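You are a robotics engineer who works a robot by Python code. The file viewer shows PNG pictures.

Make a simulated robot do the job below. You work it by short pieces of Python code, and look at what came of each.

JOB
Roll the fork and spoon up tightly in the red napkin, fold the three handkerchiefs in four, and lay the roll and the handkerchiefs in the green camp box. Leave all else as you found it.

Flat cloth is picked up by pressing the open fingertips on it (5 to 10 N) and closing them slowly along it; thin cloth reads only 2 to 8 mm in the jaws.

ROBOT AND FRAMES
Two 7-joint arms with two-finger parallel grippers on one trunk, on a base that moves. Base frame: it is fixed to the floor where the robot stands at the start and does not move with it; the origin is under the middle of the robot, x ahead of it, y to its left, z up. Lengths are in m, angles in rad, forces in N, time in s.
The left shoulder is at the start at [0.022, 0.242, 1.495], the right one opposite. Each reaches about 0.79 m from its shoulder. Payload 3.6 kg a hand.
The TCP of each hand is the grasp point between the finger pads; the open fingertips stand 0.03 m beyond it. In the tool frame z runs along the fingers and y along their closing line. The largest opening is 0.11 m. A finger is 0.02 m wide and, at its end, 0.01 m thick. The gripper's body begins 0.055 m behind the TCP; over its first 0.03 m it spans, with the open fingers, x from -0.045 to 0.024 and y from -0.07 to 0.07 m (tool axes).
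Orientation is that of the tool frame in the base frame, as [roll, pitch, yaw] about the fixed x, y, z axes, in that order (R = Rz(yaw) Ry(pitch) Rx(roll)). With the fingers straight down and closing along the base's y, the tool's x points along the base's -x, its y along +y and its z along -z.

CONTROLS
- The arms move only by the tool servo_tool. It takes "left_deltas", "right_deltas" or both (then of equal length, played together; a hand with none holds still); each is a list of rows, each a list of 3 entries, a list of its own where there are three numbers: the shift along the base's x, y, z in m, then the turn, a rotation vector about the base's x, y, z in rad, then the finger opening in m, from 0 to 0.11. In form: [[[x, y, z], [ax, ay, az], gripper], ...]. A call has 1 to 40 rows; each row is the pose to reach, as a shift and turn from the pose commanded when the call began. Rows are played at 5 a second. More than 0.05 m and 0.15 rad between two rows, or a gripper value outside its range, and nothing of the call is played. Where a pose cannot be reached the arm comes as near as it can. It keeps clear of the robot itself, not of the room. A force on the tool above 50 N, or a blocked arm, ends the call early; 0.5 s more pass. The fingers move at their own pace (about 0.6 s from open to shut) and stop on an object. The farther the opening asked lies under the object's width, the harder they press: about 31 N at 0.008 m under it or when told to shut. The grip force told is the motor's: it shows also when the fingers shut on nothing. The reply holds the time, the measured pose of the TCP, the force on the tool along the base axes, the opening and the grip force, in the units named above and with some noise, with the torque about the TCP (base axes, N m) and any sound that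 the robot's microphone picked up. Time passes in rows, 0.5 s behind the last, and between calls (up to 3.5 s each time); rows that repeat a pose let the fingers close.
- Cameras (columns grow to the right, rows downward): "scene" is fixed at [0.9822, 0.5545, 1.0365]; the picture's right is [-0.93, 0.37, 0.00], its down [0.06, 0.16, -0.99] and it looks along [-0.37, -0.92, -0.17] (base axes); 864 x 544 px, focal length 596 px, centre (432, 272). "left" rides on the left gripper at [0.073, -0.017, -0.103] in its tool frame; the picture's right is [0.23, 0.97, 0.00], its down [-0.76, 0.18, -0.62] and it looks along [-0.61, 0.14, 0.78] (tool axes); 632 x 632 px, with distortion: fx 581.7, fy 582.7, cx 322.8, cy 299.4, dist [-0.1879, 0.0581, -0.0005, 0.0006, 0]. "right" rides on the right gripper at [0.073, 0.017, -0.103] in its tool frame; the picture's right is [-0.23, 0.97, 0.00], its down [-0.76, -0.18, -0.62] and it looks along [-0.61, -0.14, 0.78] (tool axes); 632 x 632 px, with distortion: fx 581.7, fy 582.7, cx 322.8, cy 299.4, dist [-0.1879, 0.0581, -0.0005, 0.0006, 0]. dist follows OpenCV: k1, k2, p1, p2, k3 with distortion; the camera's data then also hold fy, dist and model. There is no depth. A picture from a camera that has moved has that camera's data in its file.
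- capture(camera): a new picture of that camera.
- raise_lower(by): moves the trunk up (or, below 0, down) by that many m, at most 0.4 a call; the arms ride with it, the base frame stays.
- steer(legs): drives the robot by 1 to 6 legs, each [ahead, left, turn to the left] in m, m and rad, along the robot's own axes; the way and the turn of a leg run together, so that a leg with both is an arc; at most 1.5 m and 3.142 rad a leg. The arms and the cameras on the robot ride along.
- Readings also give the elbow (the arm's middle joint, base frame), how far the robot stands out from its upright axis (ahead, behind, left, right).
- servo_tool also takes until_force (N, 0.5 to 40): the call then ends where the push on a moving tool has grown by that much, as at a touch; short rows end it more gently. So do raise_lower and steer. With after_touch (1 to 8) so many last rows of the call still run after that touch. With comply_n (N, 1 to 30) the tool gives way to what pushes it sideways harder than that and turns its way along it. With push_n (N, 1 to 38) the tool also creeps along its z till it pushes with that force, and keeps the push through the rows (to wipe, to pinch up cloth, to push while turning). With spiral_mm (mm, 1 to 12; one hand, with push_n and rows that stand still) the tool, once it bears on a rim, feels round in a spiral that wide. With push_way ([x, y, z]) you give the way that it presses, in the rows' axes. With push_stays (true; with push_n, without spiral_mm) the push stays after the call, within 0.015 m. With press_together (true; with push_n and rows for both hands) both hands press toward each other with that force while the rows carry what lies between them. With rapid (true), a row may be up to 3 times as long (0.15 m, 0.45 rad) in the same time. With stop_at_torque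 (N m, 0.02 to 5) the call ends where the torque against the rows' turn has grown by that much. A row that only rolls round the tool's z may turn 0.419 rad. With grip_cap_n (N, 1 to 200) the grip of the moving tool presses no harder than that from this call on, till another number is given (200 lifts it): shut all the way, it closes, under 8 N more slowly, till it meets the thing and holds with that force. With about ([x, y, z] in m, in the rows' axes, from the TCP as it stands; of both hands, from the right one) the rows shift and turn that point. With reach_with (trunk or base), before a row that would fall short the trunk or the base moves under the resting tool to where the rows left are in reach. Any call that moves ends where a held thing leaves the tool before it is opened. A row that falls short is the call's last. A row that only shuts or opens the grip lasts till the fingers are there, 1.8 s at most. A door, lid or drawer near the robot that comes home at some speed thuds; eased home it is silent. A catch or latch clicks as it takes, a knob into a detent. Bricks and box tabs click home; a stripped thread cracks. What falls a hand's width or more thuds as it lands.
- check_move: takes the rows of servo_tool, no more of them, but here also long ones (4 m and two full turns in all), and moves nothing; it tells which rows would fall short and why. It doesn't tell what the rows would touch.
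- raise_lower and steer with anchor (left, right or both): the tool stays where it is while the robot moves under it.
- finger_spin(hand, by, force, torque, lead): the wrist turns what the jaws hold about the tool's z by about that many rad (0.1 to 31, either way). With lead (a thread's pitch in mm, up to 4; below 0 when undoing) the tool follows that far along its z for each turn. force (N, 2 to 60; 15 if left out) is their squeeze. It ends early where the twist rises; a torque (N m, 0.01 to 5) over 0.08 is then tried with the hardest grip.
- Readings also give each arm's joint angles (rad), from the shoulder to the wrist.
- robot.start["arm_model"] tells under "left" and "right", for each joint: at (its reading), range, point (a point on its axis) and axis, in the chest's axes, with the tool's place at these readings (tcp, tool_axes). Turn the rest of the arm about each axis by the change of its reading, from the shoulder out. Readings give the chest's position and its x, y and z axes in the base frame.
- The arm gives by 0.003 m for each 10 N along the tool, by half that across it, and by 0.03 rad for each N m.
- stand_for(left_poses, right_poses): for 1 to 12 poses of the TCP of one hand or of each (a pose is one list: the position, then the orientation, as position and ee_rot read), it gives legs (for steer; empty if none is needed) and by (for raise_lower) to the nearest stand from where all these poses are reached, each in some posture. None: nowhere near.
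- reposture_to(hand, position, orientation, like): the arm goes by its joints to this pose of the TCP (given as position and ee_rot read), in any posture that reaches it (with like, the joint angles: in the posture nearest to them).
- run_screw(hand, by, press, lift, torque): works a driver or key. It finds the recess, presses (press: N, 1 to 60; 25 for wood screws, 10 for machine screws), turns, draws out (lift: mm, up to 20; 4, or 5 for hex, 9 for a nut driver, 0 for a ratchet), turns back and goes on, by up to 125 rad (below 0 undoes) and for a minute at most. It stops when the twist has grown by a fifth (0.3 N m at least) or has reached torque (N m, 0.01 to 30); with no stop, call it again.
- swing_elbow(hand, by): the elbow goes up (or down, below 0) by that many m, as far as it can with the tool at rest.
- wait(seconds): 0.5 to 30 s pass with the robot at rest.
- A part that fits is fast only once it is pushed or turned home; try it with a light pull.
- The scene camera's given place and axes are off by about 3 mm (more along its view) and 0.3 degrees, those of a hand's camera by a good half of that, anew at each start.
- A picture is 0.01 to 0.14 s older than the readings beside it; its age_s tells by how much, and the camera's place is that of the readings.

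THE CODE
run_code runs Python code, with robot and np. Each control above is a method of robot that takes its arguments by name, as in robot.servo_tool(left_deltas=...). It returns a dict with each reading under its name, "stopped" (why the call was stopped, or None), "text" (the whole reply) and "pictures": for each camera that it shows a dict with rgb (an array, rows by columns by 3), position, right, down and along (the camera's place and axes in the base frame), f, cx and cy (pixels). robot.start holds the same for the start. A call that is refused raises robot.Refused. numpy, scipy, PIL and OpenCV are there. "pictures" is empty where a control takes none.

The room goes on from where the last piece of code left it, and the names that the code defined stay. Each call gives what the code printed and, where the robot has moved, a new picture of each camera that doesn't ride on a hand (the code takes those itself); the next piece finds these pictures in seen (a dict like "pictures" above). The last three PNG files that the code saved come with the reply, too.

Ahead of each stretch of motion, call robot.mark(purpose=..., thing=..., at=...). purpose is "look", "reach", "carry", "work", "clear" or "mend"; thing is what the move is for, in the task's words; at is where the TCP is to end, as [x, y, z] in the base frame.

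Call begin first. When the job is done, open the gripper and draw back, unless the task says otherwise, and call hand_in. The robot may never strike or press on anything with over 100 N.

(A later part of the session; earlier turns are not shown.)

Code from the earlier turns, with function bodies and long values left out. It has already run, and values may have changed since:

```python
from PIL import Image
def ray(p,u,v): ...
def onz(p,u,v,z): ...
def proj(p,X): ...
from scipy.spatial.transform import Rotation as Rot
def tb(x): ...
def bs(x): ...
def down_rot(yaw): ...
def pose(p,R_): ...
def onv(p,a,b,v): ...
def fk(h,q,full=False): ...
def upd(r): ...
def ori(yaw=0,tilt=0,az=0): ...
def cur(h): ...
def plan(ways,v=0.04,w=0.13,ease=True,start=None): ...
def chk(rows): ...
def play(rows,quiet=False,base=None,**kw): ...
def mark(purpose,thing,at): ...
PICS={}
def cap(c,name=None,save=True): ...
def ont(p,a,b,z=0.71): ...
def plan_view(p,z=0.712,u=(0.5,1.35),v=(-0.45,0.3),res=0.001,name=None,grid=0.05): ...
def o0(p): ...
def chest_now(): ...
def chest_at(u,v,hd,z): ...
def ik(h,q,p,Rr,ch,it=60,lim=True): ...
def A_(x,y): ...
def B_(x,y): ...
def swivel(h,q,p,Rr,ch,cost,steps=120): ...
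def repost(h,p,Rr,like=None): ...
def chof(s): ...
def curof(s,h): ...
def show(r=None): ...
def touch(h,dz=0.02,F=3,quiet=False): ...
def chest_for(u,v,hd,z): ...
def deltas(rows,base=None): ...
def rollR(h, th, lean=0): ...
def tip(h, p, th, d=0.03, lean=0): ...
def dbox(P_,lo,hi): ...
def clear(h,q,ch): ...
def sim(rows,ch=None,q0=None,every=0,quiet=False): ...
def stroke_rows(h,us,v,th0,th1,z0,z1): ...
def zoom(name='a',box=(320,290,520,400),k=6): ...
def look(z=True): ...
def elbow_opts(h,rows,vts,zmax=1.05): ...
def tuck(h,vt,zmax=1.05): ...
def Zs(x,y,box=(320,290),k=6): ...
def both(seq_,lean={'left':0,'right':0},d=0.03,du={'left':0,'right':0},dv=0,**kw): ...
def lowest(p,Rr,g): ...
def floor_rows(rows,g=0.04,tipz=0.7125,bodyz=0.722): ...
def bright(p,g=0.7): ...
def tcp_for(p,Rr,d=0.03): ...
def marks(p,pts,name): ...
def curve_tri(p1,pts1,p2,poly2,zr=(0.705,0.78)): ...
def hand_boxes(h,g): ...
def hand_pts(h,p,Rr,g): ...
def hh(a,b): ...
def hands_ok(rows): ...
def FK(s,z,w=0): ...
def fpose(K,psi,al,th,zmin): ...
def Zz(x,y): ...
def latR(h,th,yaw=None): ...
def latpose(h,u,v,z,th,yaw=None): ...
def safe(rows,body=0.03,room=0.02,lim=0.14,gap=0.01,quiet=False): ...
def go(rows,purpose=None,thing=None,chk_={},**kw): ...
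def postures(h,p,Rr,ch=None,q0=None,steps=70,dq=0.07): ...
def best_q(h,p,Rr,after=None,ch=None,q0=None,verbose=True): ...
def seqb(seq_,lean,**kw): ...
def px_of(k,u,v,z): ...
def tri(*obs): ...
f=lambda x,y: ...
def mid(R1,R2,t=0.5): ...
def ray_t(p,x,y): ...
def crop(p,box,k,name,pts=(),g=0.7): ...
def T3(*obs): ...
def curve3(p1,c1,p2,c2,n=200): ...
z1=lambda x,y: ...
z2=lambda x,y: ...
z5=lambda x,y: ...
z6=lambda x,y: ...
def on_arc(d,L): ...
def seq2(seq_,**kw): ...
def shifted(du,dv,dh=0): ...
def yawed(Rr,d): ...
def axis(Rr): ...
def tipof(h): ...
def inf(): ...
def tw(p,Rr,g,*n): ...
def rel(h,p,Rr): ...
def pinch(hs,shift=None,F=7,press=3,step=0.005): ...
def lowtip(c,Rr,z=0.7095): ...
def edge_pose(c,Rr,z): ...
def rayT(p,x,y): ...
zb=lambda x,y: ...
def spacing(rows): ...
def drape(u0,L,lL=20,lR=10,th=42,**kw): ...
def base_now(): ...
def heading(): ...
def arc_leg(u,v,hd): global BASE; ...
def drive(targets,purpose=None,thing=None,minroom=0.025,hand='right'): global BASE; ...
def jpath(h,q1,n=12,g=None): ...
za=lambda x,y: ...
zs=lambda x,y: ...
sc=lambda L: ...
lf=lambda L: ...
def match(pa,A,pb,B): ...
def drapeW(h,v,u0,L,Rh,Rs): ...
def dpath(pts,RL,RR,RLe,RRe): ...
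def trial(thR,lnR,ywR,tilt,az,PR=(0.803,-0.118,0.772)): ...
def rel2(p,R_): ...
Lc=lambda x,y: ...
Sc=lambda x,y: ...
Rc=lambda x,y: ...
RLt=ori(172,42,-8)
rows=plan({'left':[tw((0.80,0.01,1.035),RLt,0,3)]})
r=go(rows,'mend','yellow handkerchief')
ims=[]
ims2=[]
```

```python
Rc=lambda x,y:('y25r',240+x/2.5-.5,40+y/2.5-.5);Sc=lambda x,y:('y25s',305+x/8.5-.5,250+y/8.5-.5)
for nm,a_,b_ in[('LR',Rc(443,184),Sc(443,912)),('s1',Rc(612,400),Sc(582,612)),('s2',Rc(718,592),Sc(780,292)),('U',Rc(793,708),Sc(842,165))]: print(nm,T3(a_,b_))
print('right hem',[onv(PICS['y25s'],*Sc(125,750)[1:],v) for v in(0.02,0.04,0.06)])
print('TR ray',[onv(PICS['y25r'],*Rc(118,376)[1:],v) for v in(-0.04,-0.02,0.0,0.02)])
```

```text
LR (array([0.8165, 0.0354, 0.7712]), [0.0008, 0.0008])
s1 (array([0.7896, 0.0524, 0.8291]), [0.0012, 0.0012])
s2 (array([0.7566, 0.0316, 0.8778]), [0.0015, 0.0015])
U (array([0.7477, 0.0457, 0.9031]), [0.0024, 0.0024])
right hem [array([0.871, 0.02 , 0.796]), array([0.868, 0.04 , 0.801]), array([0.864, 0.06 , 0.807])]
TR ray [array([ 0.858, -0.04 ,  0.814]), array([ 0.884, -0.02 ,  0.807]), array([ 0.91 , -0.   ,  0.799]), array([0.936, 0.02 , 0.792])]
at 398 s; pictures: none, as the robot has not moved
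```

```python
for dv in(-0.03,-0.06):
 for az,tilt in((12,78),(20,78),(15,72)):
    Cn=np.array([0.8165,0.035+dv,0.851]);R_=ori(az,tilt,az);ax=axis(R_)
    W={'left':[tw((0.80,0.01+dv,1.115),RLt,0)]*2,'right':[tw(Cn-0.04*ax+[0,0.004,0.008],R_,0.036),tw(Cn+0.012*ax+[0,0.004,0.008],R_,0.036)]}
    rows=plan(W,w=0.12);print(dv,az,tilt,len(rows['left']));safe(rows)
```

```text
-0.03 12 78 9
left q [ 1.37  0.07 -0.99  1.67  1.34 -2.21 -1.41] err 0.0001 elbow [0.574 0.238 1.133] room 0.234 body 0.141 limit 0.48
right q [ 0.21 -0.4  -0.14  1.37 -0.67 -0.21  0.36] err 0.0344 elbow [ 0.345 -0.131  0.935] room 0.123 body -0.074 limit 0.00
NOT SAFE right (np.float64(0.0344), np.float64(0.123), np.float64(-0.074), np.float64(0.0))
hands gap 0.167 (row 0), lowest body z 0.782, room 0.118
-0.03 20 78 8
left q [ 1.37  0.07 -0.99  1.67  1.34 -2.21 -1.41] err 0.0001 elbow [0.574 0.238 1.133] room 0.235 body 0.141 limit 0.48
right q [ 0.22 -0.4  -0.1   1.4   0.3  -0.27 -0.57] err 0.0037 elbow [ 0.347 -0.132  0.935] room 0.122 body -0.066 limit 0.00
NOT SAFE right (np.float64(0.0037), np.float64(0.122), np.float64(-0.066), np.float64(0.0))
hands gap 0.170 (row 0), lowest body z 0.782, room 0.117
-0.03 15 72 8
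left q [ 1.37  0.07 -0.99  1.67  1.34 -2.21 -1.41] err 0.0001 elbow [0.574 0.238 1.133] room 0.235 body 0.141 limit 0.48
right q [ 0.23 -0.4  -0.18  1.43 -0.29 -0.42  0.13] err 0.0055 elbow [ 0.35  -0.13   0.936] room 0.127 body -0.071 limit 0.00
NOT SAFE right (np.float64(0.0055), np.float64(0.127), np.float64(-0.071), np.float64(0.0))
hands gap 0.166 (row 0), lowest body z 0.795, room 0.123
-0.06 12 78 9
left q [ 1.39 -0.01 -1.01  1.59  1.3  -2.2  -1.41] err 0.0001 elbow [0.575 0.211 1.138] room 0.234 body 0.128 limit 0.39
right q [ 0.18 -0.4  -0.08  1.44 -0.21 -0.22 -0.1 ] err 0.0190 elbow [ 0.337 -0.133  0.933] room 0.117 body -0.072 limit 0.00
NOT SAFE right (np.float64(0.019), np.float64(0.117), np.float64(-0.072), np.float64(0.0))
hands gap 0.167 (row 0), lowest body z 0.782, room 0.111
-0.06 20 78 8
left q [ 1.39 -0.01 -1.01  1.59  1.3  -2.2  -1.41] err 0.0002 elbow [0.575 0.211 1.138] room 0.236 body 0.128 limit 0.39
right q [ 0.19 -0.38 -0.05  1.47  0.51 -0.34 -0.73] err 0.0001 elbow [ 0.341 -0.14   0.93 ] room 0.115 body -0.059 limit 0.01
NOT SAFE right (np.float64(0.0001), np.float64(0.115), np.float64(-0.059), np.float64(0.01))
hands gap 0.170 (row 0), lowest body z 0.782, room 0.109
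-0.06 15 72 8
left q [ 1.39 -0.01 -1.01  1.59  1.3  -2.2  -1.41] err 0.0002 elbow [0.575 0.211 1.138] room 0.236 body 0.128 limit 0.39
right q [ 0.2  -0.4  -0.1   1.5  -0.04 -0.44 -0.14] err 0.0033 elbow [ 0.342 -0.132  0.934] room 0.120 body -0.069 limit 0.00
NOT SAFE right (np.float64(0.0033), np.float64(0.12), np.float64(-0.069), np.float64(0.0))
hands gap 0.166 (row 0), lowest body z 0.795, room 0.115
at 398 s; pictures: none, as the robot has not moved
```

```python
for dv in(-0.05,-0.09):
 for az,tilt in((12,76),(22,76),(30,72)):
    Cn=np.array([0.8165,0.035+dv,0.851]);R_=ori(az,tilt,az);ax=axis(R_)
    pre=tcp_for(Cn-0.04*ax+[0,0.004,0.008],R_)
    print(dv,az,tilt,end=' ');qb=best_q('right',pre,R_,after=[tw(Cn+0.012*ax+[0,0.004,0.008],R_,0.036)])
    if qb is not None: jpath('right',qb)
```

```text
-0.05 12 76 best (array([ 0.3 ,  0.13, -0.78,  1.67, -0.6 , -0.85,  1.3 ]), array([ 0.373, -0.275,  0.913]), array([0.083, 0.08 , 0.47 , 0.   ]))
joint path room/body [0.084 0.064] tips [(0.731, -0.133, 0.841), (0.759, -0.12, 0.829), (0.78, -0.092, 0.84), (0.784, -0.041, 0.862)]
hands gap 0.126 (row 10), lowest body z 0.799, room 0.108
-0.05 22 76 best (array([ 0.25,  0.18, -0.66,  1.71, -0.37, -0.59,  0.91]), array([ 0.363, -0.294,  0.912]), array([0.075, 0.082, 0.49 , 0.   ]))
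joint path room/body [0.076 0.065] tips [(0.734, -0.134, 0.849), (0.765, -0.121, 0.843), (0.786, -0.094, 0.852), (0.787, -0.046, 0.866)]
hands gap 0.130 (row 10), lowest body z 0.799, room 0.104
-0.05 30 72 best (array([ 0.24,  0.17, -0.52,  1.74,  0.21, -0.6 ,  0.31]), array([ 0.361, -0.293,  0.912]), array([0.076, 0.083, 0.49 , 0.   ]))
joint path room/body [0.078 0.065] tips [(0.731, -0.126, 0.858), (0.758, -0.103, 0.857), (0.777, -0.076, 0.862), (0.784, -0.043, 0.869)]
hands gap 0.124 (row 11), lowest body z 0.811, room 0.102
-0.09 12 76 best (array([ 0.21,  0.16, -0.65,  1.74, -0.54, -0.74,  1.14]), array([ 0.349, -0.29 ,  0.909]), array([0.08 , 0.082, 0.5  , 0.   ]))
joint path room/body [0.088 0.064] tips [(0.731, -0.142, 0.843), (0.759, -0.14, 0.833), (0.779, -0.122, 0.843), (0.783, -0.079, 0.863)]
hands gap 0.139 (row 11), lowest body z 0.799, room 0.103
-0.09 22 76 best (array([ 0.16,  0.17, -0.49,  1.77, -0.14, -0.5 ,  0.58]), array([ 0.337, -0.297,  0.908]), array([0.083, 0.081, 0.5  , 0.   ]))
joint path room/body [0.087 0.065] tips [(0.732, -0.138, 0.851), (0.761, -0.132, 0.846), (0.78, -0.115, 0.852), (0.784, -0.081, 0.865)]
hands gap 0.146 (row 10), lowest body z 0.799, room 0.100
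-0.09 30 72 best (array([ 0.16,  0.14, -0.35,  1.79,  0.48, -0.62, -0.02]), array([ 0.339, -0.291,  0.908]), array([0.085, 0.08 , 0.48 , 0.   ]))
joint path room/body [0.086 0.064] tips [(0.727, -0.129, 0.86), (0.751, -0.113, 0.86), (0.77, -0.096, 0.863), (0.782, -0.077, 0.869)]
hands gap 0.139 (row 11), lowest body z 0.811, room 0.098
at 398 s; pictures: none, as the robot has not moved
```

```python
r=go(plan({'left':[tw((0.80,-0.015,1.075),RLt,0,3),tw((0.80,-0.04,1.115),RLt,0,4)]}),'mend','yellow handkerchief')
Cn=np.array([0.8165,-0.015,0.851]);RRc=ori(20,76,20);ax=axis(RRc)
pre=tcp_for(Cn-0.05*ax+[0,0.003,0.004],RRc)
qb=best_q('right',pre,RRc,after=[tw(Cn+0.012*ax+[0,0.004,0.008],RRc,0.036)]);w_=jpath('right',qb)
if r and min(w_)>0.04:
    mark('reach','yellow handkerchief',pre);repost('right',pre,RRc,qb)
    cap('right','y26r');cap('scene','y26s',save=False);crop('y26s',(305,200,445,345),6.5,'b',g=1.0)
```

```text
left q [ 1.38  0.02 -1.    1.62  1.32 -2.2  -1.41] err 0.0002 elbow [0.575 0.22  1.136] room 0.231 body 0.132 limit 0.42
hands gap 0.175 (row 0), lowest body z 1.083, room 0.309
  >> left joints allow a turn about the tool's z of: [1.571, -4.887]
l [ 0.7807 -0.0373  1.1375] z [ 0.67 -0.09 -0.74] x [ 0.73 -0.1   0.67] w 0.0019 g 31.0 F [-0.   0.4  0.1] elb [0.575 0.221 1.138] q [ 1.39  0.02 -1.01  1.62  1.31 -2.19 -1.4 ]
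r [ 0.6933 -0.1567  0.8797] z [ 0.54  0.54 -0.64] x [-0.39 -0.51 -0.76] w 0.0298 g 0.1 F [-0.   0.4 -0.4] elb [ 0.318 -0.268  0.904] q [ 0.09  0.03  0.03  2.04  1.07 -1.6  -0.29]
t 399.6 base [ 0.223 -0.021] 3.1 chest [ 0.265 -0.019  1.219] cx [ 0.991  0.05  -0.12 ]
best (array([ 0.23,  0.19, -0.69,  1.73, -0.45, -0.64,  1.02]), array([ 0.357, -0.297,  0.911]), array([0.075, 0.083, 0.49 , 0.   ]))
joint path room/body [0.078 0.065] tips [(0.732, -0.136, 0.847), (0.761, -0.125, 0.84), (0.78, -0.098, 0.849), (0.778, -0.049, 0.864)]
hands gap 0.192 (row 9), lowest body z 0.797, room 0.104
l [ 0.7807 -0.0374  1.1374] z [ 0.67 -0.09 -0.74] x [ 0.73 -0.1   0.67] w 0.0019 g 31.0 F [-0.   0.3  0. ] elb [0.575 0.221 1.138] q [ 1.39  0.02 -1.01  1.62  1.31 -2.19 -1.4 ]
r [ 0.7432 -0.0384  0.8743] z [ 0.91  0.33 -0.24] x [-0.23 -0.08 -0.97] w 0.0298 g 0.1 F [ 0.8  1.  -0.6] elb [ 0.353 -0.292  0.911] q [ 0.22  0.17 -0.67  1.74 -0.44 -0.63  0.99]
t 401.8 base [ 0.223 -0.021] 3.1 chest [ 0.265 -0.019  1.219] cx [ 0.992  0.05  -0.12 ]
at 402 s; pictures: scene, y26r.png, b.png
```

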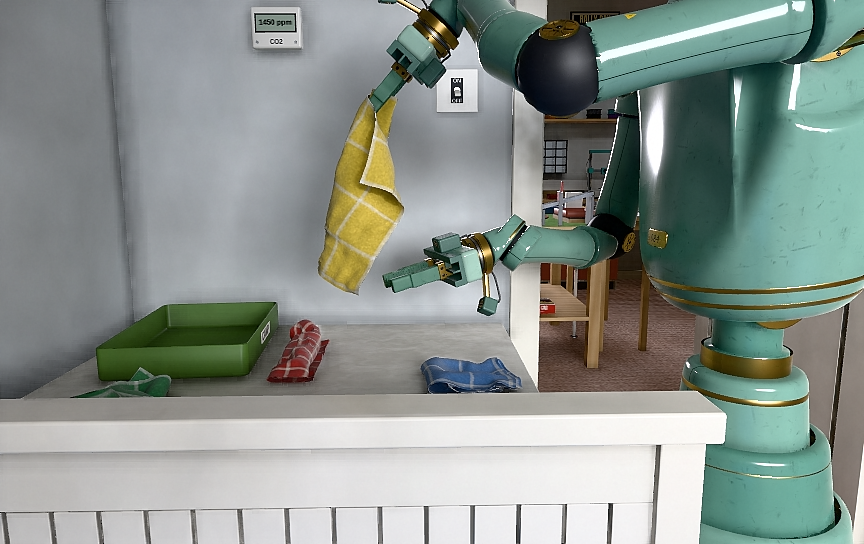

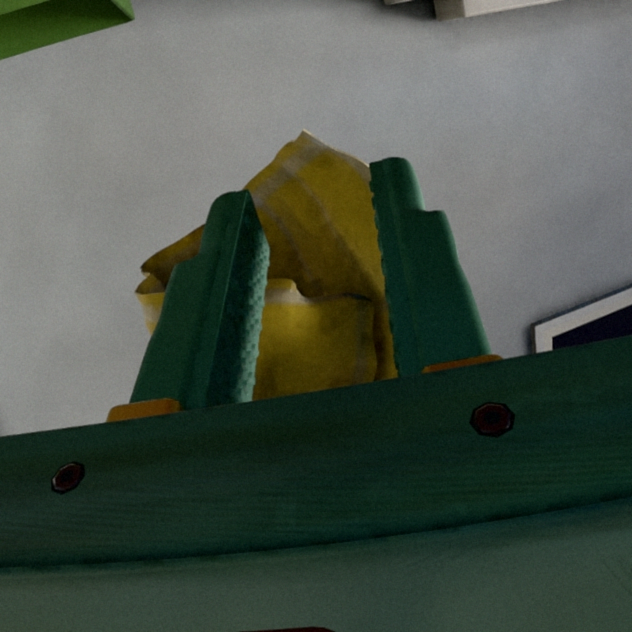

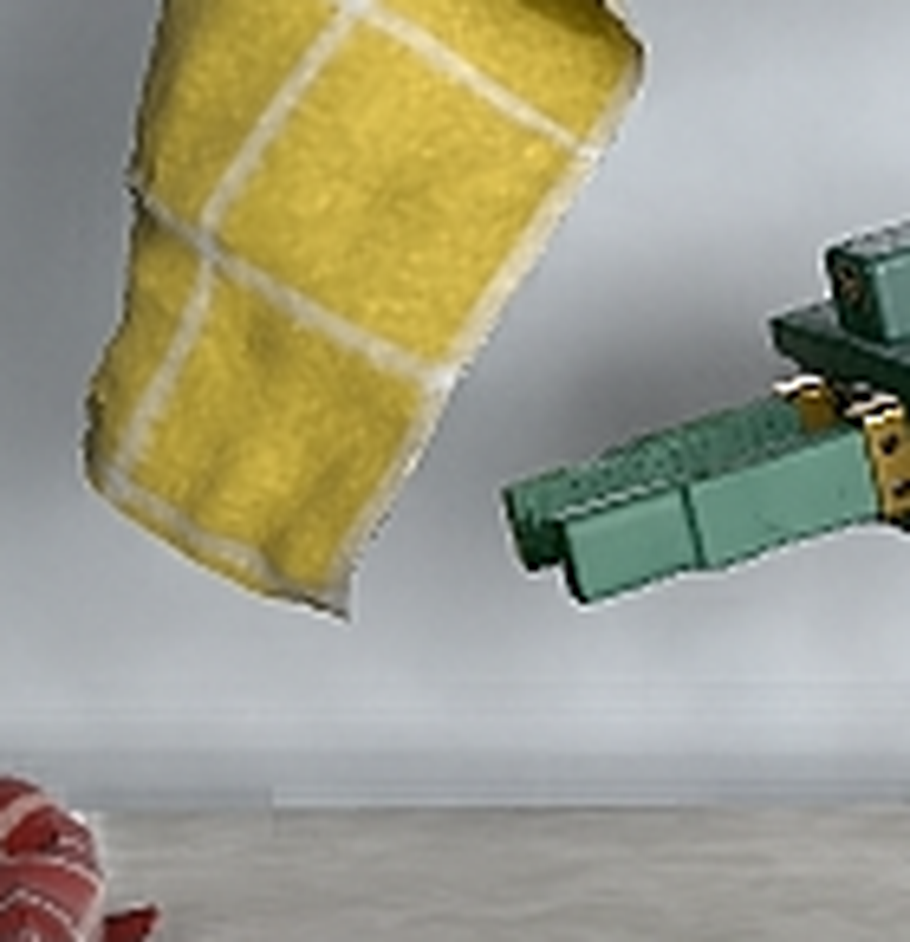

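```python
cap('right','y27r',save=False);cap('scene','y27s',save=False);crop('y27r',(120,100,440,420),3,'a',g=0.55);crop('y27s',(315,250,395,305),12,'b',g=1.0)
p,R_=cur('right');M=R_.as_matrix()
```

```text
at 402 s; pictures: a.png, b.png
```

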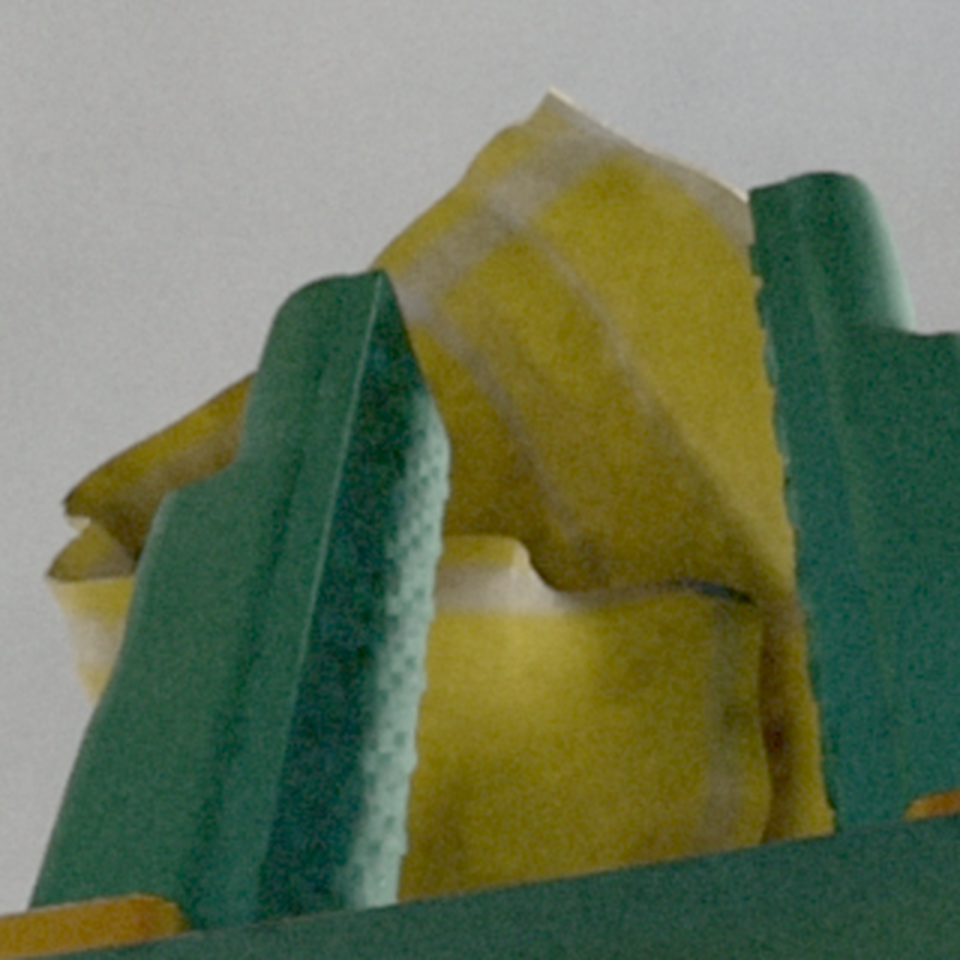

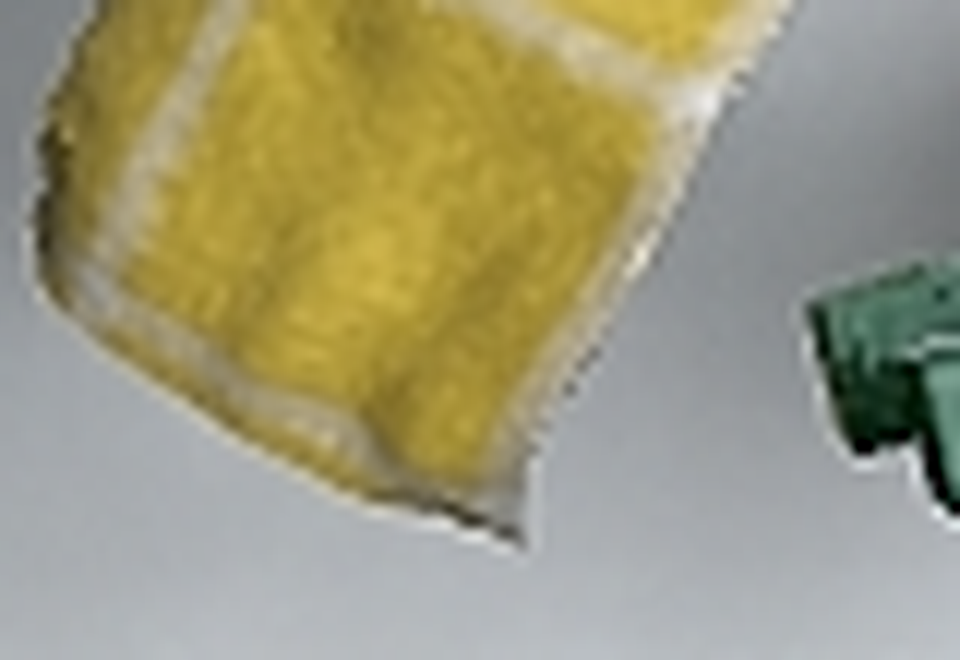

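```python
Rc=lambda x,y:(120+x/3-.5,100+y/3-.5);Sc=lambda x,y:(315+x/12-.5,250+y/12-.5)
X,res=T3(('y27r',*Rc(553,89)),('y27s',*Sc(526,550)));print(X,res,((X-p)@M).round(4));CX=X
for nm,A,B in[('up hem',[Sc(535,455),Sc(580,385),Sc(640,275)],[Rc(553,89),Rc(640,150),Rc(750,198),Rc(900,330)]),('fw hem',[Sc(440,520),Sc(340,490),Sc(230,430)],[Rc(553,89),Rc(490,145),Rc(465,185),Rc(380,260),Rc(250,380),Rc(65,500)])]:
    for X,e,t in curve3('y27s',A,'y27r',B): print(nm,X,e,((X-p)@M).round(4))
```

```text
[ 0.8164 -0.0191  0.851 ] [0.0009, 0.0009] [ 0.0044 -0.0069  0.0788]
up hem [ 0.8142 -0.0056  0.8643] 0.0003 [-0.0091  0.0065  0.078 ]
up hem [0.8076 0.0033 0.8752] 0.0005 [-0.0189  0.0171  0.0723]
up hem [0.8006 0.0098 0.8874] 0.0027 [-0.0297  0.0256  0.0652]
fw hem [ 0.8274 -0.0169  0.8541] 0.0003 [-0.0013 -0.0086  0.0888]
fw hem [ 0.8402 -0.0168  0.8575] 0.0005 [-0.0075 -0.0129  0.0997]
fw hem [ 0.8543 -0.0225  0.8645] 0.0002 [-0.017  -0.0231  0.109 ]
at 402 s; pictures: none, as the robot has not moved
```

```python
R2=R_*Rot.from_rotvec([0,0,np.radians(-28)]);M2=R2.as_matrix()
tgt=CX-M2@np.array([0.011,-0.003,0.013])
rows=plan({'right':[(p+(tgt-p)*0.55,R2,0.034,4),(tgt,R2,0.032,3)]})
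r=go(rows,'reach','yellow handkerchief')
if r:
    cap('right','y28r');cap('scene','y28s',save=False);crop('y28s',(315,240,405,305),11,'b',g=1.0)
```

```text
right q [ 0.48  0.16 -0.83  1.44 -0.53 -0.62  0.79] err 0.0002 elbow [ 0.427 -0.283  0.933] room 0.045 body 0.092 limit 0.57
hands gap 0.178 (row 6), lowest body z 0.779, room 0.203
  >> right joints allow a turn about the tool's z of: [1.396, -5.411]
l [ 0.7806 -0.0374  1.1375] z [ 0.67 -0.09 -0.74] x [ 0.73 -0.1   0.67] w 0.0019 g 31.0 F [-0.2  0.2  0. ] elb [0.575 0.221 1.138] q [ 1.39  0.02 -1.01  1.62  1.31 -2.19 -1.4 ]
r [ 0.8038 -0.0156  0.8627] z [ 0.91  0.33 -0.24] x [-0.04 -0.51 -0.86] w 0.0326 g 0.1 F [ 0.5  0.9 -0.6] elb [ 0.426 -0.283  0.933] q [ 0.48  0.16 -0.82  1.45 -0.53 -0.62  0.78]
t 403.6 base [ 0.223 -0.021] 3.1 chest [ 0.265 -0.019  1.219] cx [ 0.992  0.05  -0.12 ]
at 404 s; pictures: scene, y28r.png, b.png
```

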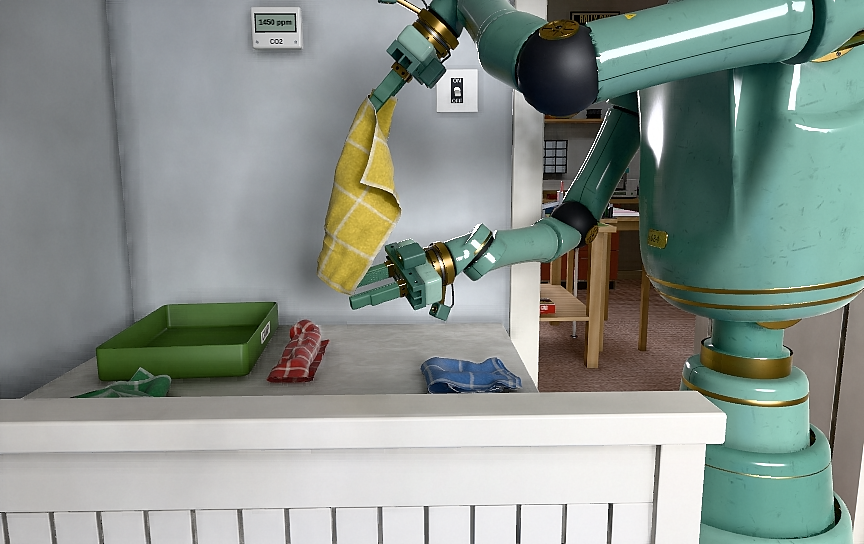

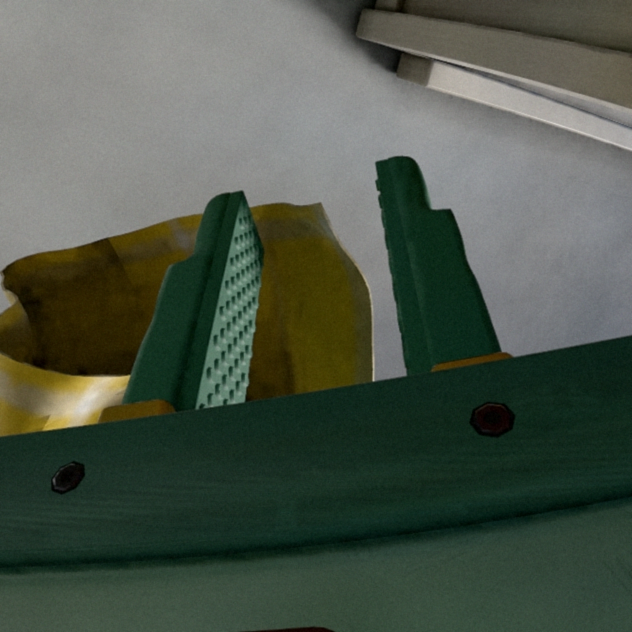

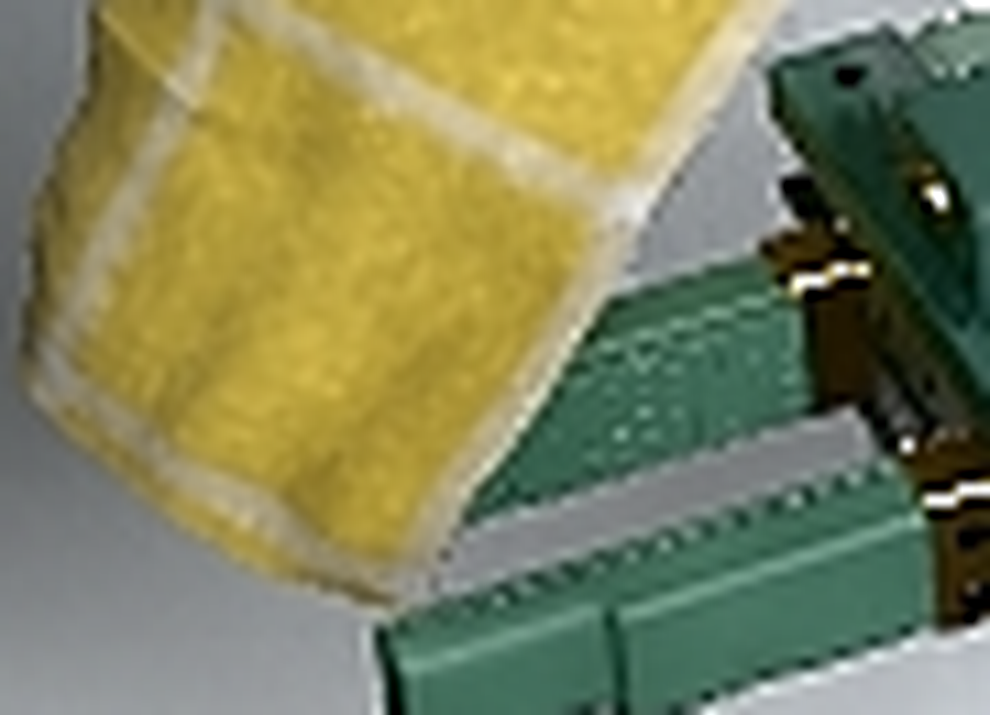

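```python
p,R_=cur('right');M=R_.as_matrix();Sc=lambda x,y:(315+x/11-.5,240+y/11-.5)
for b_ in((435,612),(420,630),(450,590)):
    X,res=T3(('y28r',321,204),('y28s',*Sc(*b_)));print(X,res,((X-p)@M).round(4))
for X,e,t in curve3('y28s',[Sc(445,555),Sc(500,470),Sc(560,380)],'y28r',[(321,204),(335,238),(360,272),(371,300),(373,380)]): print(X,e,((X-p)@M).round(4))
```

```text
[ 0.8222 -0.0134  0.8515] [0.0003, 0.0003] [ 0.0078 -0.0007  0.0202]
[ 0.8247 -0.0114  0.8512] [0.0014, 0.0014] [0.0069 0.     0.0232]
[ 0.8206 -0.0147  0.8526] [0.0015, 0.0015] [ 0.0076 -0.0016  0.0181]
[ 0.8205 -0.0065  0.861 ] 0.0003 [-0.0038  0.0012  0.0187]
[0.8123 0.0032 0.8743] 0.0001 [-0.0199  0.0062  0.0113]
[0.8041 0.0039 0.8865] 0.0005 [-0.0304  0.0045  0.0011]
at 404 s; pictures: none, as the robot has not moved
```

```python
p2=p+M@np.array([-0.001,0.003,0.0065])
mark('reach','yellow handkerchief',p2)
r=play({'right':[(p2,R_,0.03),(p2,R_,0.0)]})
cap('right','y29r');cap('scene','y29s',save=False);crop('y29s',(315,240,405,305),11,'b',g=1.0);
```

```text
>> right joints allow a turn about the tool's z of: [1.222, -5.411]
l [ 0.7808 -0.0374  1.1374] z [ 0.67 -0.09 -0.74] x [ 0.73 -0.1   0.67] w 0.0019 g 31.5 F [-0.1  0.1  0. ] elb [0.575 0.221 1.138] q [ 1.39  0.02 -1.01  1.62  1.31 -2.19 -1.4 ]
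r [ 0.8091 -0.0106  0.8609] z [ 0.91  0.33 -0.24] x [-0.04 -0.51 -0.86] w 0.0015 g 31.0 F [ 0.6  1.  -0.6] elb [ 0.43  -0.276  0.934] q [ 0.5   0.14 -0.82  1.41 -0.55 -0.6   0.79]
t 404.8 base [ 0.223 -0.021] 3.1 chest [ 0.265 -0.019  1.219] cx [ 0.992  0.05  -0.12 ]
at 405 s; pictures: scene, y29r.png, b.png
```

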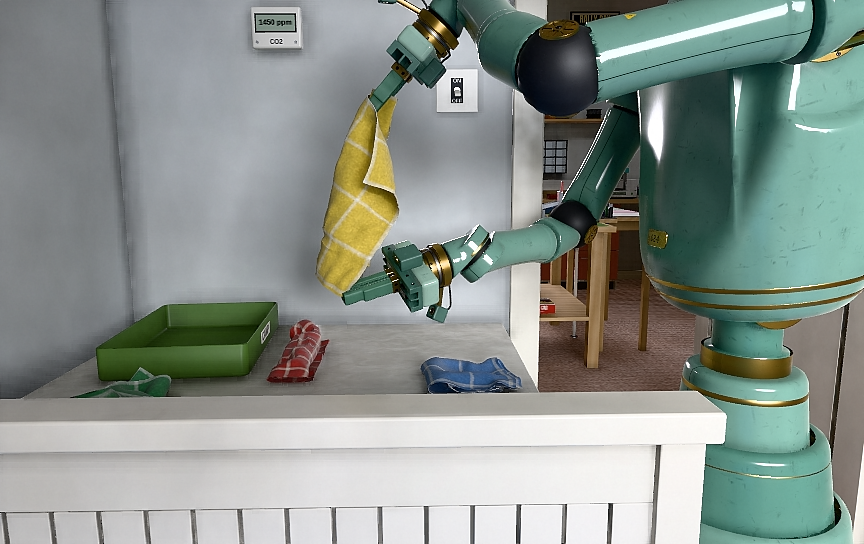

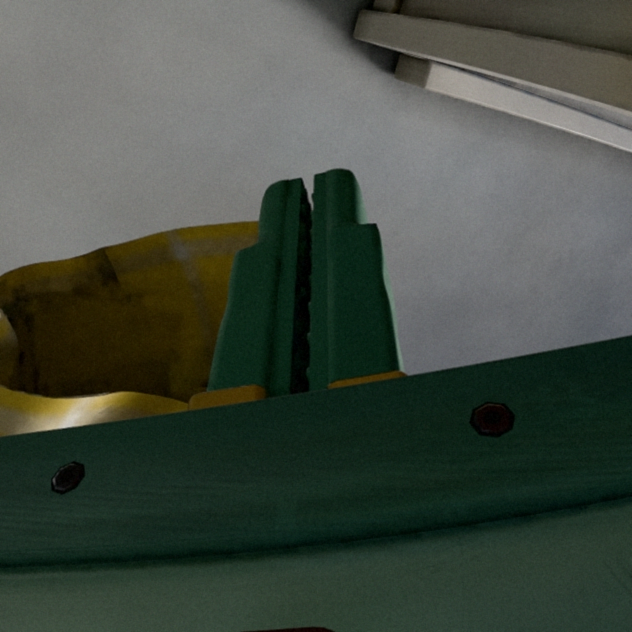

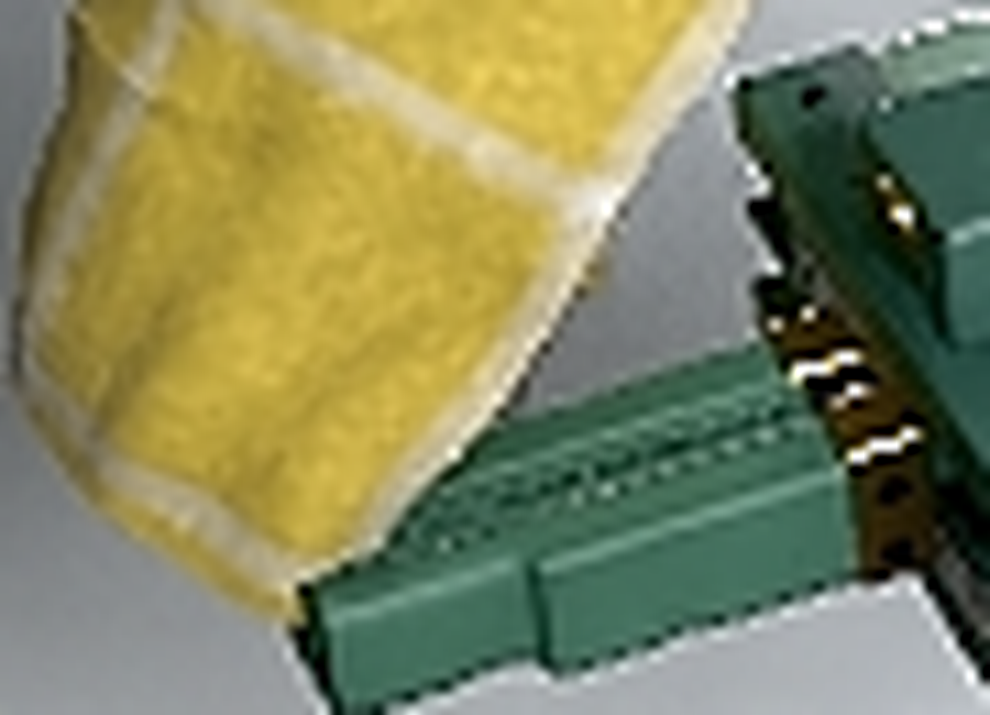

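```python
RRg=yawed(rollR('right',46,0),-38);RLg=ori(-60,45,-45)
Rl=cur('left')[1];Rr_=cur('right')[1]
Lm=[ori(205,40,-12),ori(245,40,-25),ori(285,43,-40)]
WL=[tw((0.80,0.04,1.08),Lm[0],0),tw((0.795,0.10,0.99),Lm[1],0),tw((0.79,0.085,0.90),Lm[2],0),tw((0.785,0.06,0.86),RLg,0)]
WR=[tw((0.83,-0.05,0.875),mid(Rr_,RRg,0.3),0),tw((0.82,-0.095,0.94),mid(Rr_,RRg,0.6),0),tw((0.815,-0.095,1.02),mid(Rr_,RRg,0.88),0),tw((0.815,-0.085,1.045),RRg,0)]
rows=plan({'left':WL,'right':WR},w=0.13);print(len(rows['left']),spacing(rows));safe(rows)
```

```text
21 [0.258, 0.249, 0.24, 0.232, 0.226, 0.219, 0.213, 0.209, 0.207, 0.206, 0.203, 0.198, 0.196, 0.196, 0.198, 0.203, 0.21, 0.218, 0.225, 0.23, 0.237]
left q [ 0.53  0.19 -0.45  1.64  1.02 -1.39 -0.23] err 0.0000 elbow [0.416 0.278 0.944] room 0.083 body 0.116 limit 0.47
right q [ 0.88 -0.34 -0.46  1.5   0.27 -2.51  0.31] err 0.0000 elbow [ 0.51  -0.133  1.025] room 0.038 body 0.054 limit 0.06
NOT SAFE right (np.float64(0.0), np.float64(0.038), np.float64(0.054), np.float64(0.06))
hands gap 0.090 (row 14), lowest body z 0.787, room 0.091
at 405 s; pictures: none, as the robot has not moved
```

```python
for yw,vv,ln,uu in((-30,-0.10,5,0.80),(-35,-0.11,8,0.80),(-30,-0.11,0,0.80),(-38,-0.11,12,0.80)):
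    RRg=yawed(rollR('right',46,ln),yw)
    WL=[tw((0.80,0.04,1.08),Lm[0],0),tw((0.79,0.09,0.99),Lm[1],0),tw((0.78,0.07,0.90),Lm[2],0),tw((0.775,0.035,0.865),RLg,0)]
    WR=[tw((0.825,-0.05,0.875),mid(Rr_,RRg,0.3),0),tw((0.81,-0.10,0.94),mid(Rr_,RRg,0.6),0),tw((uu,vv,1.02),mid(Rr_,RRg,0.88),0),tw((uu,vv,1.045),RRg,0)]
    rows=plan({'left':WL,'right':WR},w=0.13);print(yw,vv,ln,max(spacing(rows)[3:]));safe(rows)
```

```text
-30 -0.1 5 0.232
left q [ 0.52  0.16 -0.48  1.67  0.97 -1.41 -0.16] err 0.0000 elbow [0.414 0.265 0.941] room 0.080 body 0.108 limit 0.47
right q [ 0.8  -0.16 -0.53  1.79  0.53 -2.54  0.24] err 0.0000 elbow [ 0.506 -0.183  0.996] room 0.013 body 0.076 limit 0.24
NOT SAFE right (np.float64(0.0), np.float64(0.013), np.float64(0.076), np.float64(0.24))
hands gap 0.100 (row 15), lowest body z 0.787, room 0.108
-35 -0.11 8 0.232
left q [ 0.52  0.16 -0.48  1.67  0.97 -1.41 -0.16] err 0.0000 elbow [0.414 0.265 0.941] room 0.080 body 0.108 limit 0.47
right q [ 0.79 -0.17 -0.5   1.81  0.48 -2.52  0.25] err 0.0000 elbow [ 0.502 -0.183  0.992] room 0.019 body 0.074 limit 0.23
NOT SAFE right (np.float64(0.0), np.float64(0.019), np.float64(0.074), np.float64(0.23))
hands gap 0.104 (row 15), lowest body z 0.786, room 0.108
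-30 -0.11 0 0.232
left q [ 0.52  0.16 -0.48  1.67  0.97 -1.41 -0.16] err 0.0000 elbow [0.414 0.265 0.941] room 0.080 body 0.108 limit 0.47
right q [ 0.81 -0.21 -0.49  1.74  0.45 -2.58  0.22] err 0.0000 elbow [ 0.504 -0.169  0.999] room 0.025 body 0.068 limit 0.19
hands gap 0.102 (row 15), lowest body z 0.787, room 0.108
-38 -0.11 12 0.232
left q [ 0.52  0.16 -0.48  1.67  0.97 -1.41 -0.16] err 0.0000 elbow [0.414 0.265 0.941] room 0.080 body 0.108 limit 0.47
right q [ 0.77 -0.15 -0.51  1.84  0.48 -2.48  0.26] err 0.0000 elbow [ 0.5   -0.189  0.989] room 0.017 body 0.076 limit 0.25
NOT SAFE right (np.float64(0.0), np.float64(0.017), np.float64(0.076), np.float64(0.25))
hands gap 0.105 (row 15), lowest body z 0.786, room 0.108
at 405 s; pictures: none, as the robot has not moved
```

```python
RRg=yawed(rollR('right',46,3),-33)
WL=[tw((0.80,0.06,1.08),Lm[0],0),tw((0.79,0.13,0.99),Lm[1],0),tw((0.78,0.095,0.90),Lm[2],0),tw((0.775,0.04,0.865),RLg,0)]
WR=[tw((0.825,-0.01,0.885),mid(Rr_,RRg,0.3),0),tw((0.815,-0.045,0.955),mid(Rr_,RRg,0.6),0),tw((0.805,-0.085,1.025),mid(Rr_,RRg,0.88),0),tw((0.80,-0.105,1.045),RRg,0)]
rows=plan({'left':WL,'right':WR},w=0.13);print(spacing(rows));safe(rows);sim({'right':rows['right']},every=3)
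```

```text
[0.255, 0.243, 0.231, 0.22, 0.209, 0.197, 0.186, 0.18, 0.177, 0.179, 0.18, 0.181, 0.184, 0.189, 0.195, 0.203, 0.211, 0.221, 0.227, 0.23, 0.232]
left q [ 0.51  0.16 -0.47  1.68  0.98 -1.42 -0.17] err 0.0000 elbow [0.413 0.267 0.94 ] room 0.079 body 0.109 limit 0.48
right q [ 0.78 -0.27 -0.45  1.74  0.3  -2.48  0.13] err 0.0000 elbow [ 0.493 -0.153  0.997] room 0.055 body 0.056 limit 0.13
NOT SAFE right (np.float64(0.0), np.float64(0.055), np.float64(0.056), np.float64(0.13))
hands gap 0.096 (row 13), lowest body z 0.789, room 0.105
    0 [ 0.51  0.15 -0.85  1.45 -0.41 -0.72  0.71] 0.0 [ 0.436 -0.279  0.936] 0.056 0.101
    3 [ 0.55  0.14 -0.85  1.57 -0.12 -1.06  0.54] 0.0 [ 0.446 -0.273  0.942] 0.06 0.101
    6 [ 0.58  0.08 -0.8   1.66  0.06 -1.38  0.42] 0.0 [ 0.455 -0.257  0.946] 0.075 0.095
    9 [ 0.62  0.01 -0.71  1.74  0.2  -1.7   0.32] 0.0 [ 0.464 -0.236  0.953] 0.096 0.087
    12 [ 0.65 -0.08 -0.63  1.77  0.27 -1.97  0.26] 0.0 [ 0.473 -0.21   0.962] 0.121 0.076
    15 [ 0.7  -0.16 -0.55  1.77  0.31 -2.19  0.21] 0.0 [ 0.482 -0.184  0.975] 0.137 0.066
    18 [ 0.75 -0.24 -0.49  1.76  0.31 -2.38  0.16] 0.0 [ 0.489 -0.163  0.989] 0.144 0.059
right q [ 0.78 -0.27 -0.45  1.74  0.3  -2.48  0.13] err 0.0000 elbow [ 0.493 -0.153  0.997] room 0.055 body 0.056 limit 0.13
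at 405 s; pictures: none, as the robot has not moved
```

```python
RRg=yawed(rollR('right',46,8),-32)
WR=[tw((0.825,-0.012,0.885),mid(Rr_,RRg,0.3),0),tw((0.815,-0.05,0.955),mid(Rr_,RRg,0.6),0),tw((0.805,-0.088,1.025),mid(Rr_,RRg,0.88),0),tw((0.80,-0.105,1.045),RRg,0)]
rows=plan({'left':WL,'right':WR},w=0.13)
r=go(rows,'mend','yellow handkerchief')
if r: look(False);zoom('c',(280,130,500,400),4)
```

```text
left q [ 0.51  0.16 -0.47  1.68  0.98 -1.42 -0.17] err 0.0000 elbow [0.413 0.267 0.94 ] room 0.079 body 0.109 limit 0.48
right q [ 0.76 -0.19 -0.48  1.83  0.42 -2.45  0.13] err 0.0000 elbow [ 0.495 -0.177  0.989] room 0.052 body 0.068 limit 0.21
hands gap 0.109 (row 14), lowest body z 0.789, room 0.105
  >> left joints allow a turn about the tool's z of: [5.061, -1.222]
  >> right joints allow a turn about the tool's z of: [0.524, -4.014]
l [0.7591 0.0552 0.8858] z [ 0.5 -0.5 -0.7] x [-0.29  0.67 -0.68] w 0.0019 g 31.0 F [0.  0.2 0.3] elb [0.411 0.267 0.939] q [ 0.5   0.16 -0.46  1.68  0.97 -1.42 -0.19]
r [ 0.7793 -0.0971  1.0654] z [ 0.67 -0.26 -0.69] x [-0.44 -0.89 -0.09] w 0.0015 g 31.0 F [ 0.8  0.8 -0.4] elb [ 0.494 -0.175  0.989] q [ 0.76 -0.2  -0.47  1.83  0.42 -2.45  0.13]
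t 410.0 base [ 0.223 -0.021] 3.1 chest [ 0.265 -0.019  1.219] cx [ 0.992  0.05  -0.12 ]
at 411 s; pictures: scene, l.png, r.png, c.png
```

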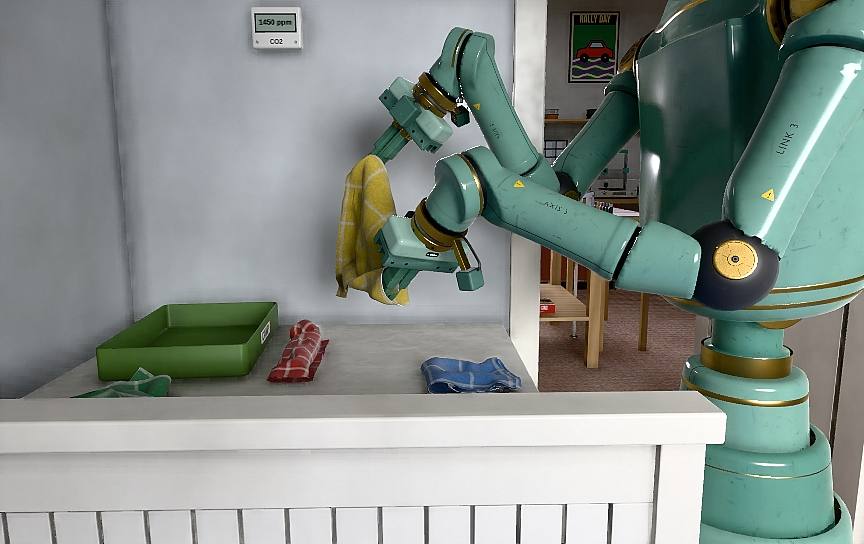

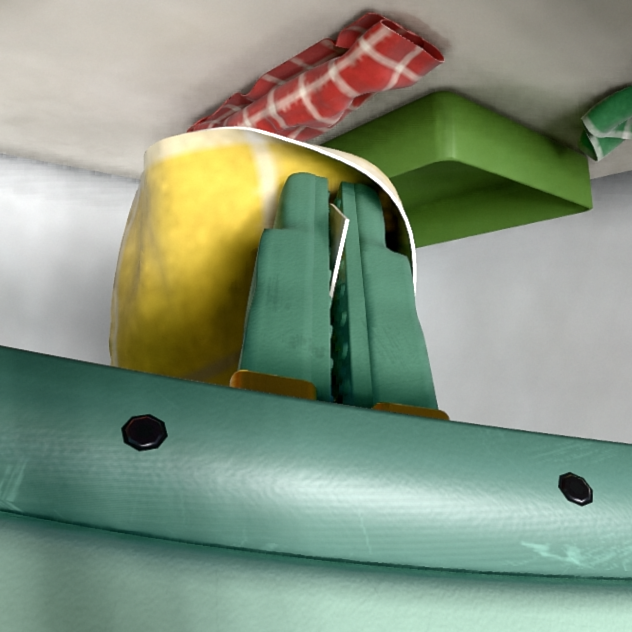

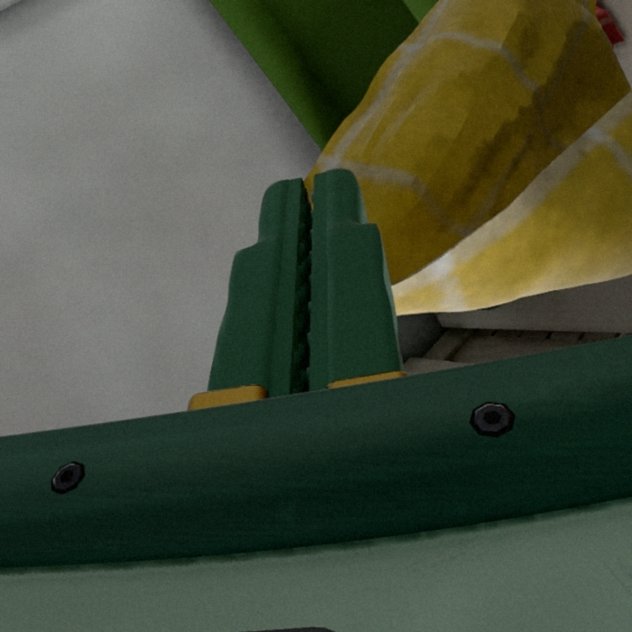

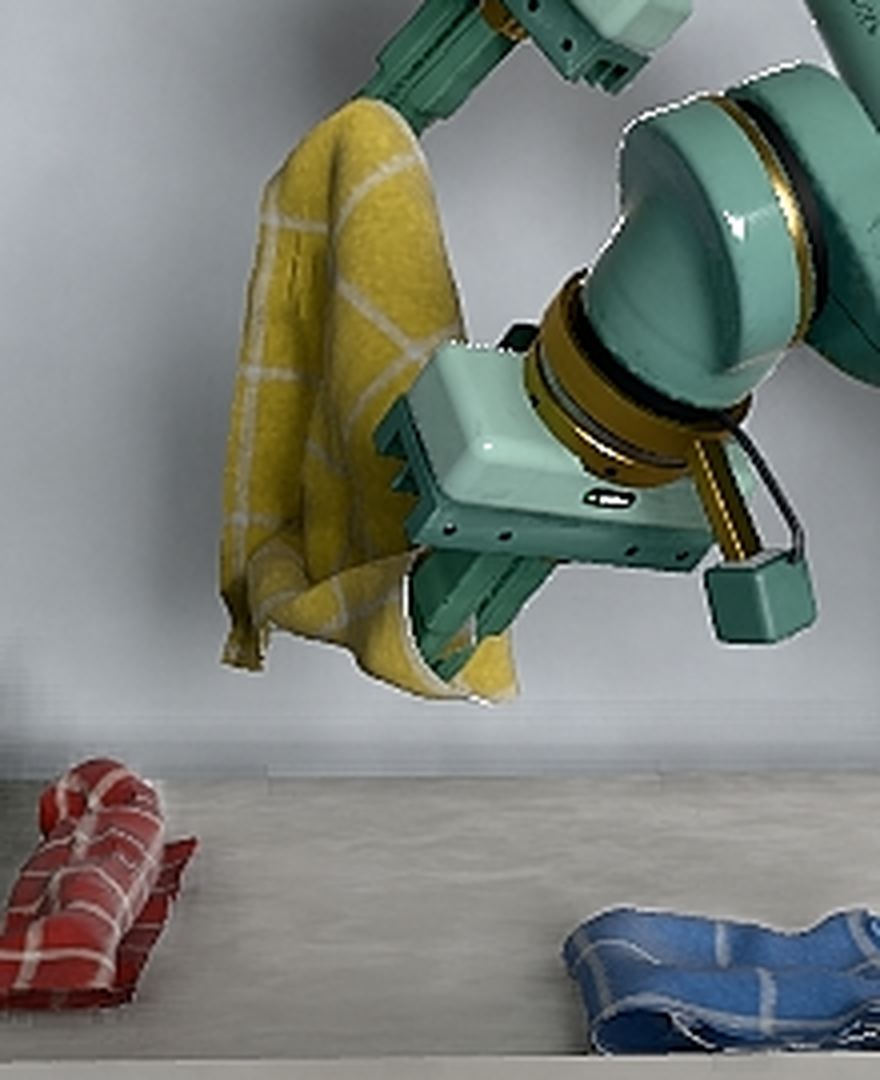

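```python
pl,Rl=cur('left');RLv=ori(-36,60,-36)
WL=[(pl+[0,0,-0.004],Rl,0.016,2),(pl-0.05*axis(Rl)+[0,0,-0.005],Rl,0.03,4),tw((0.722,0.035,0.875),RLv,0.032,5)]
r=go(plan({'left':WL}),'mend','yellow handkerchief')
if r: look(False);zoom('c',(280,130,500,400),4)
```

```text
left q [ 0.14  0.07 -0.36  1.96  0.69 -1.1  -0.03] err 0.0002 elbow [0.305 0.238 0.906] room 0.070 body 0.068 limit 0.47
hands gap 0.120 (row 0), lowest body z 0.847, room 0.101
  >> left joints allow a turn about the tool's z of: [5.585, -0.349]
l [0.7011 0.0505 0.8907] z [ 0.7  -0.51 -0.5 ] x [-0.41  0.29 -0.87] w 0.0298 g 0.1 F [0.2 0.4 0.4] elb [0.305 0.237 0.905] q [ 0.14  0.07 -0.36  1.96  0.69 -1.12 -0.02]
r [ 0.7793 -0.0971  1.0653] z [ 0.67 -0.26 -0.69] x [-0.44 -0.89 -0.09] w 0.0015 g 31.1 F [ 0.8  0.9 -0.4] elb [ 0.494 -0.174  0.989] q [ 0.76 -0.2  -0.47  1.83  0.42 -2.45  0.12]
t 413.3 base [ 0.223 -0.021] 3.1 chest [ 0.265 -0.019  1.219] cx [ 0.991  0.05  -0.121]
at 414 s; pictures: scene, l.png, r.png, c.png
```

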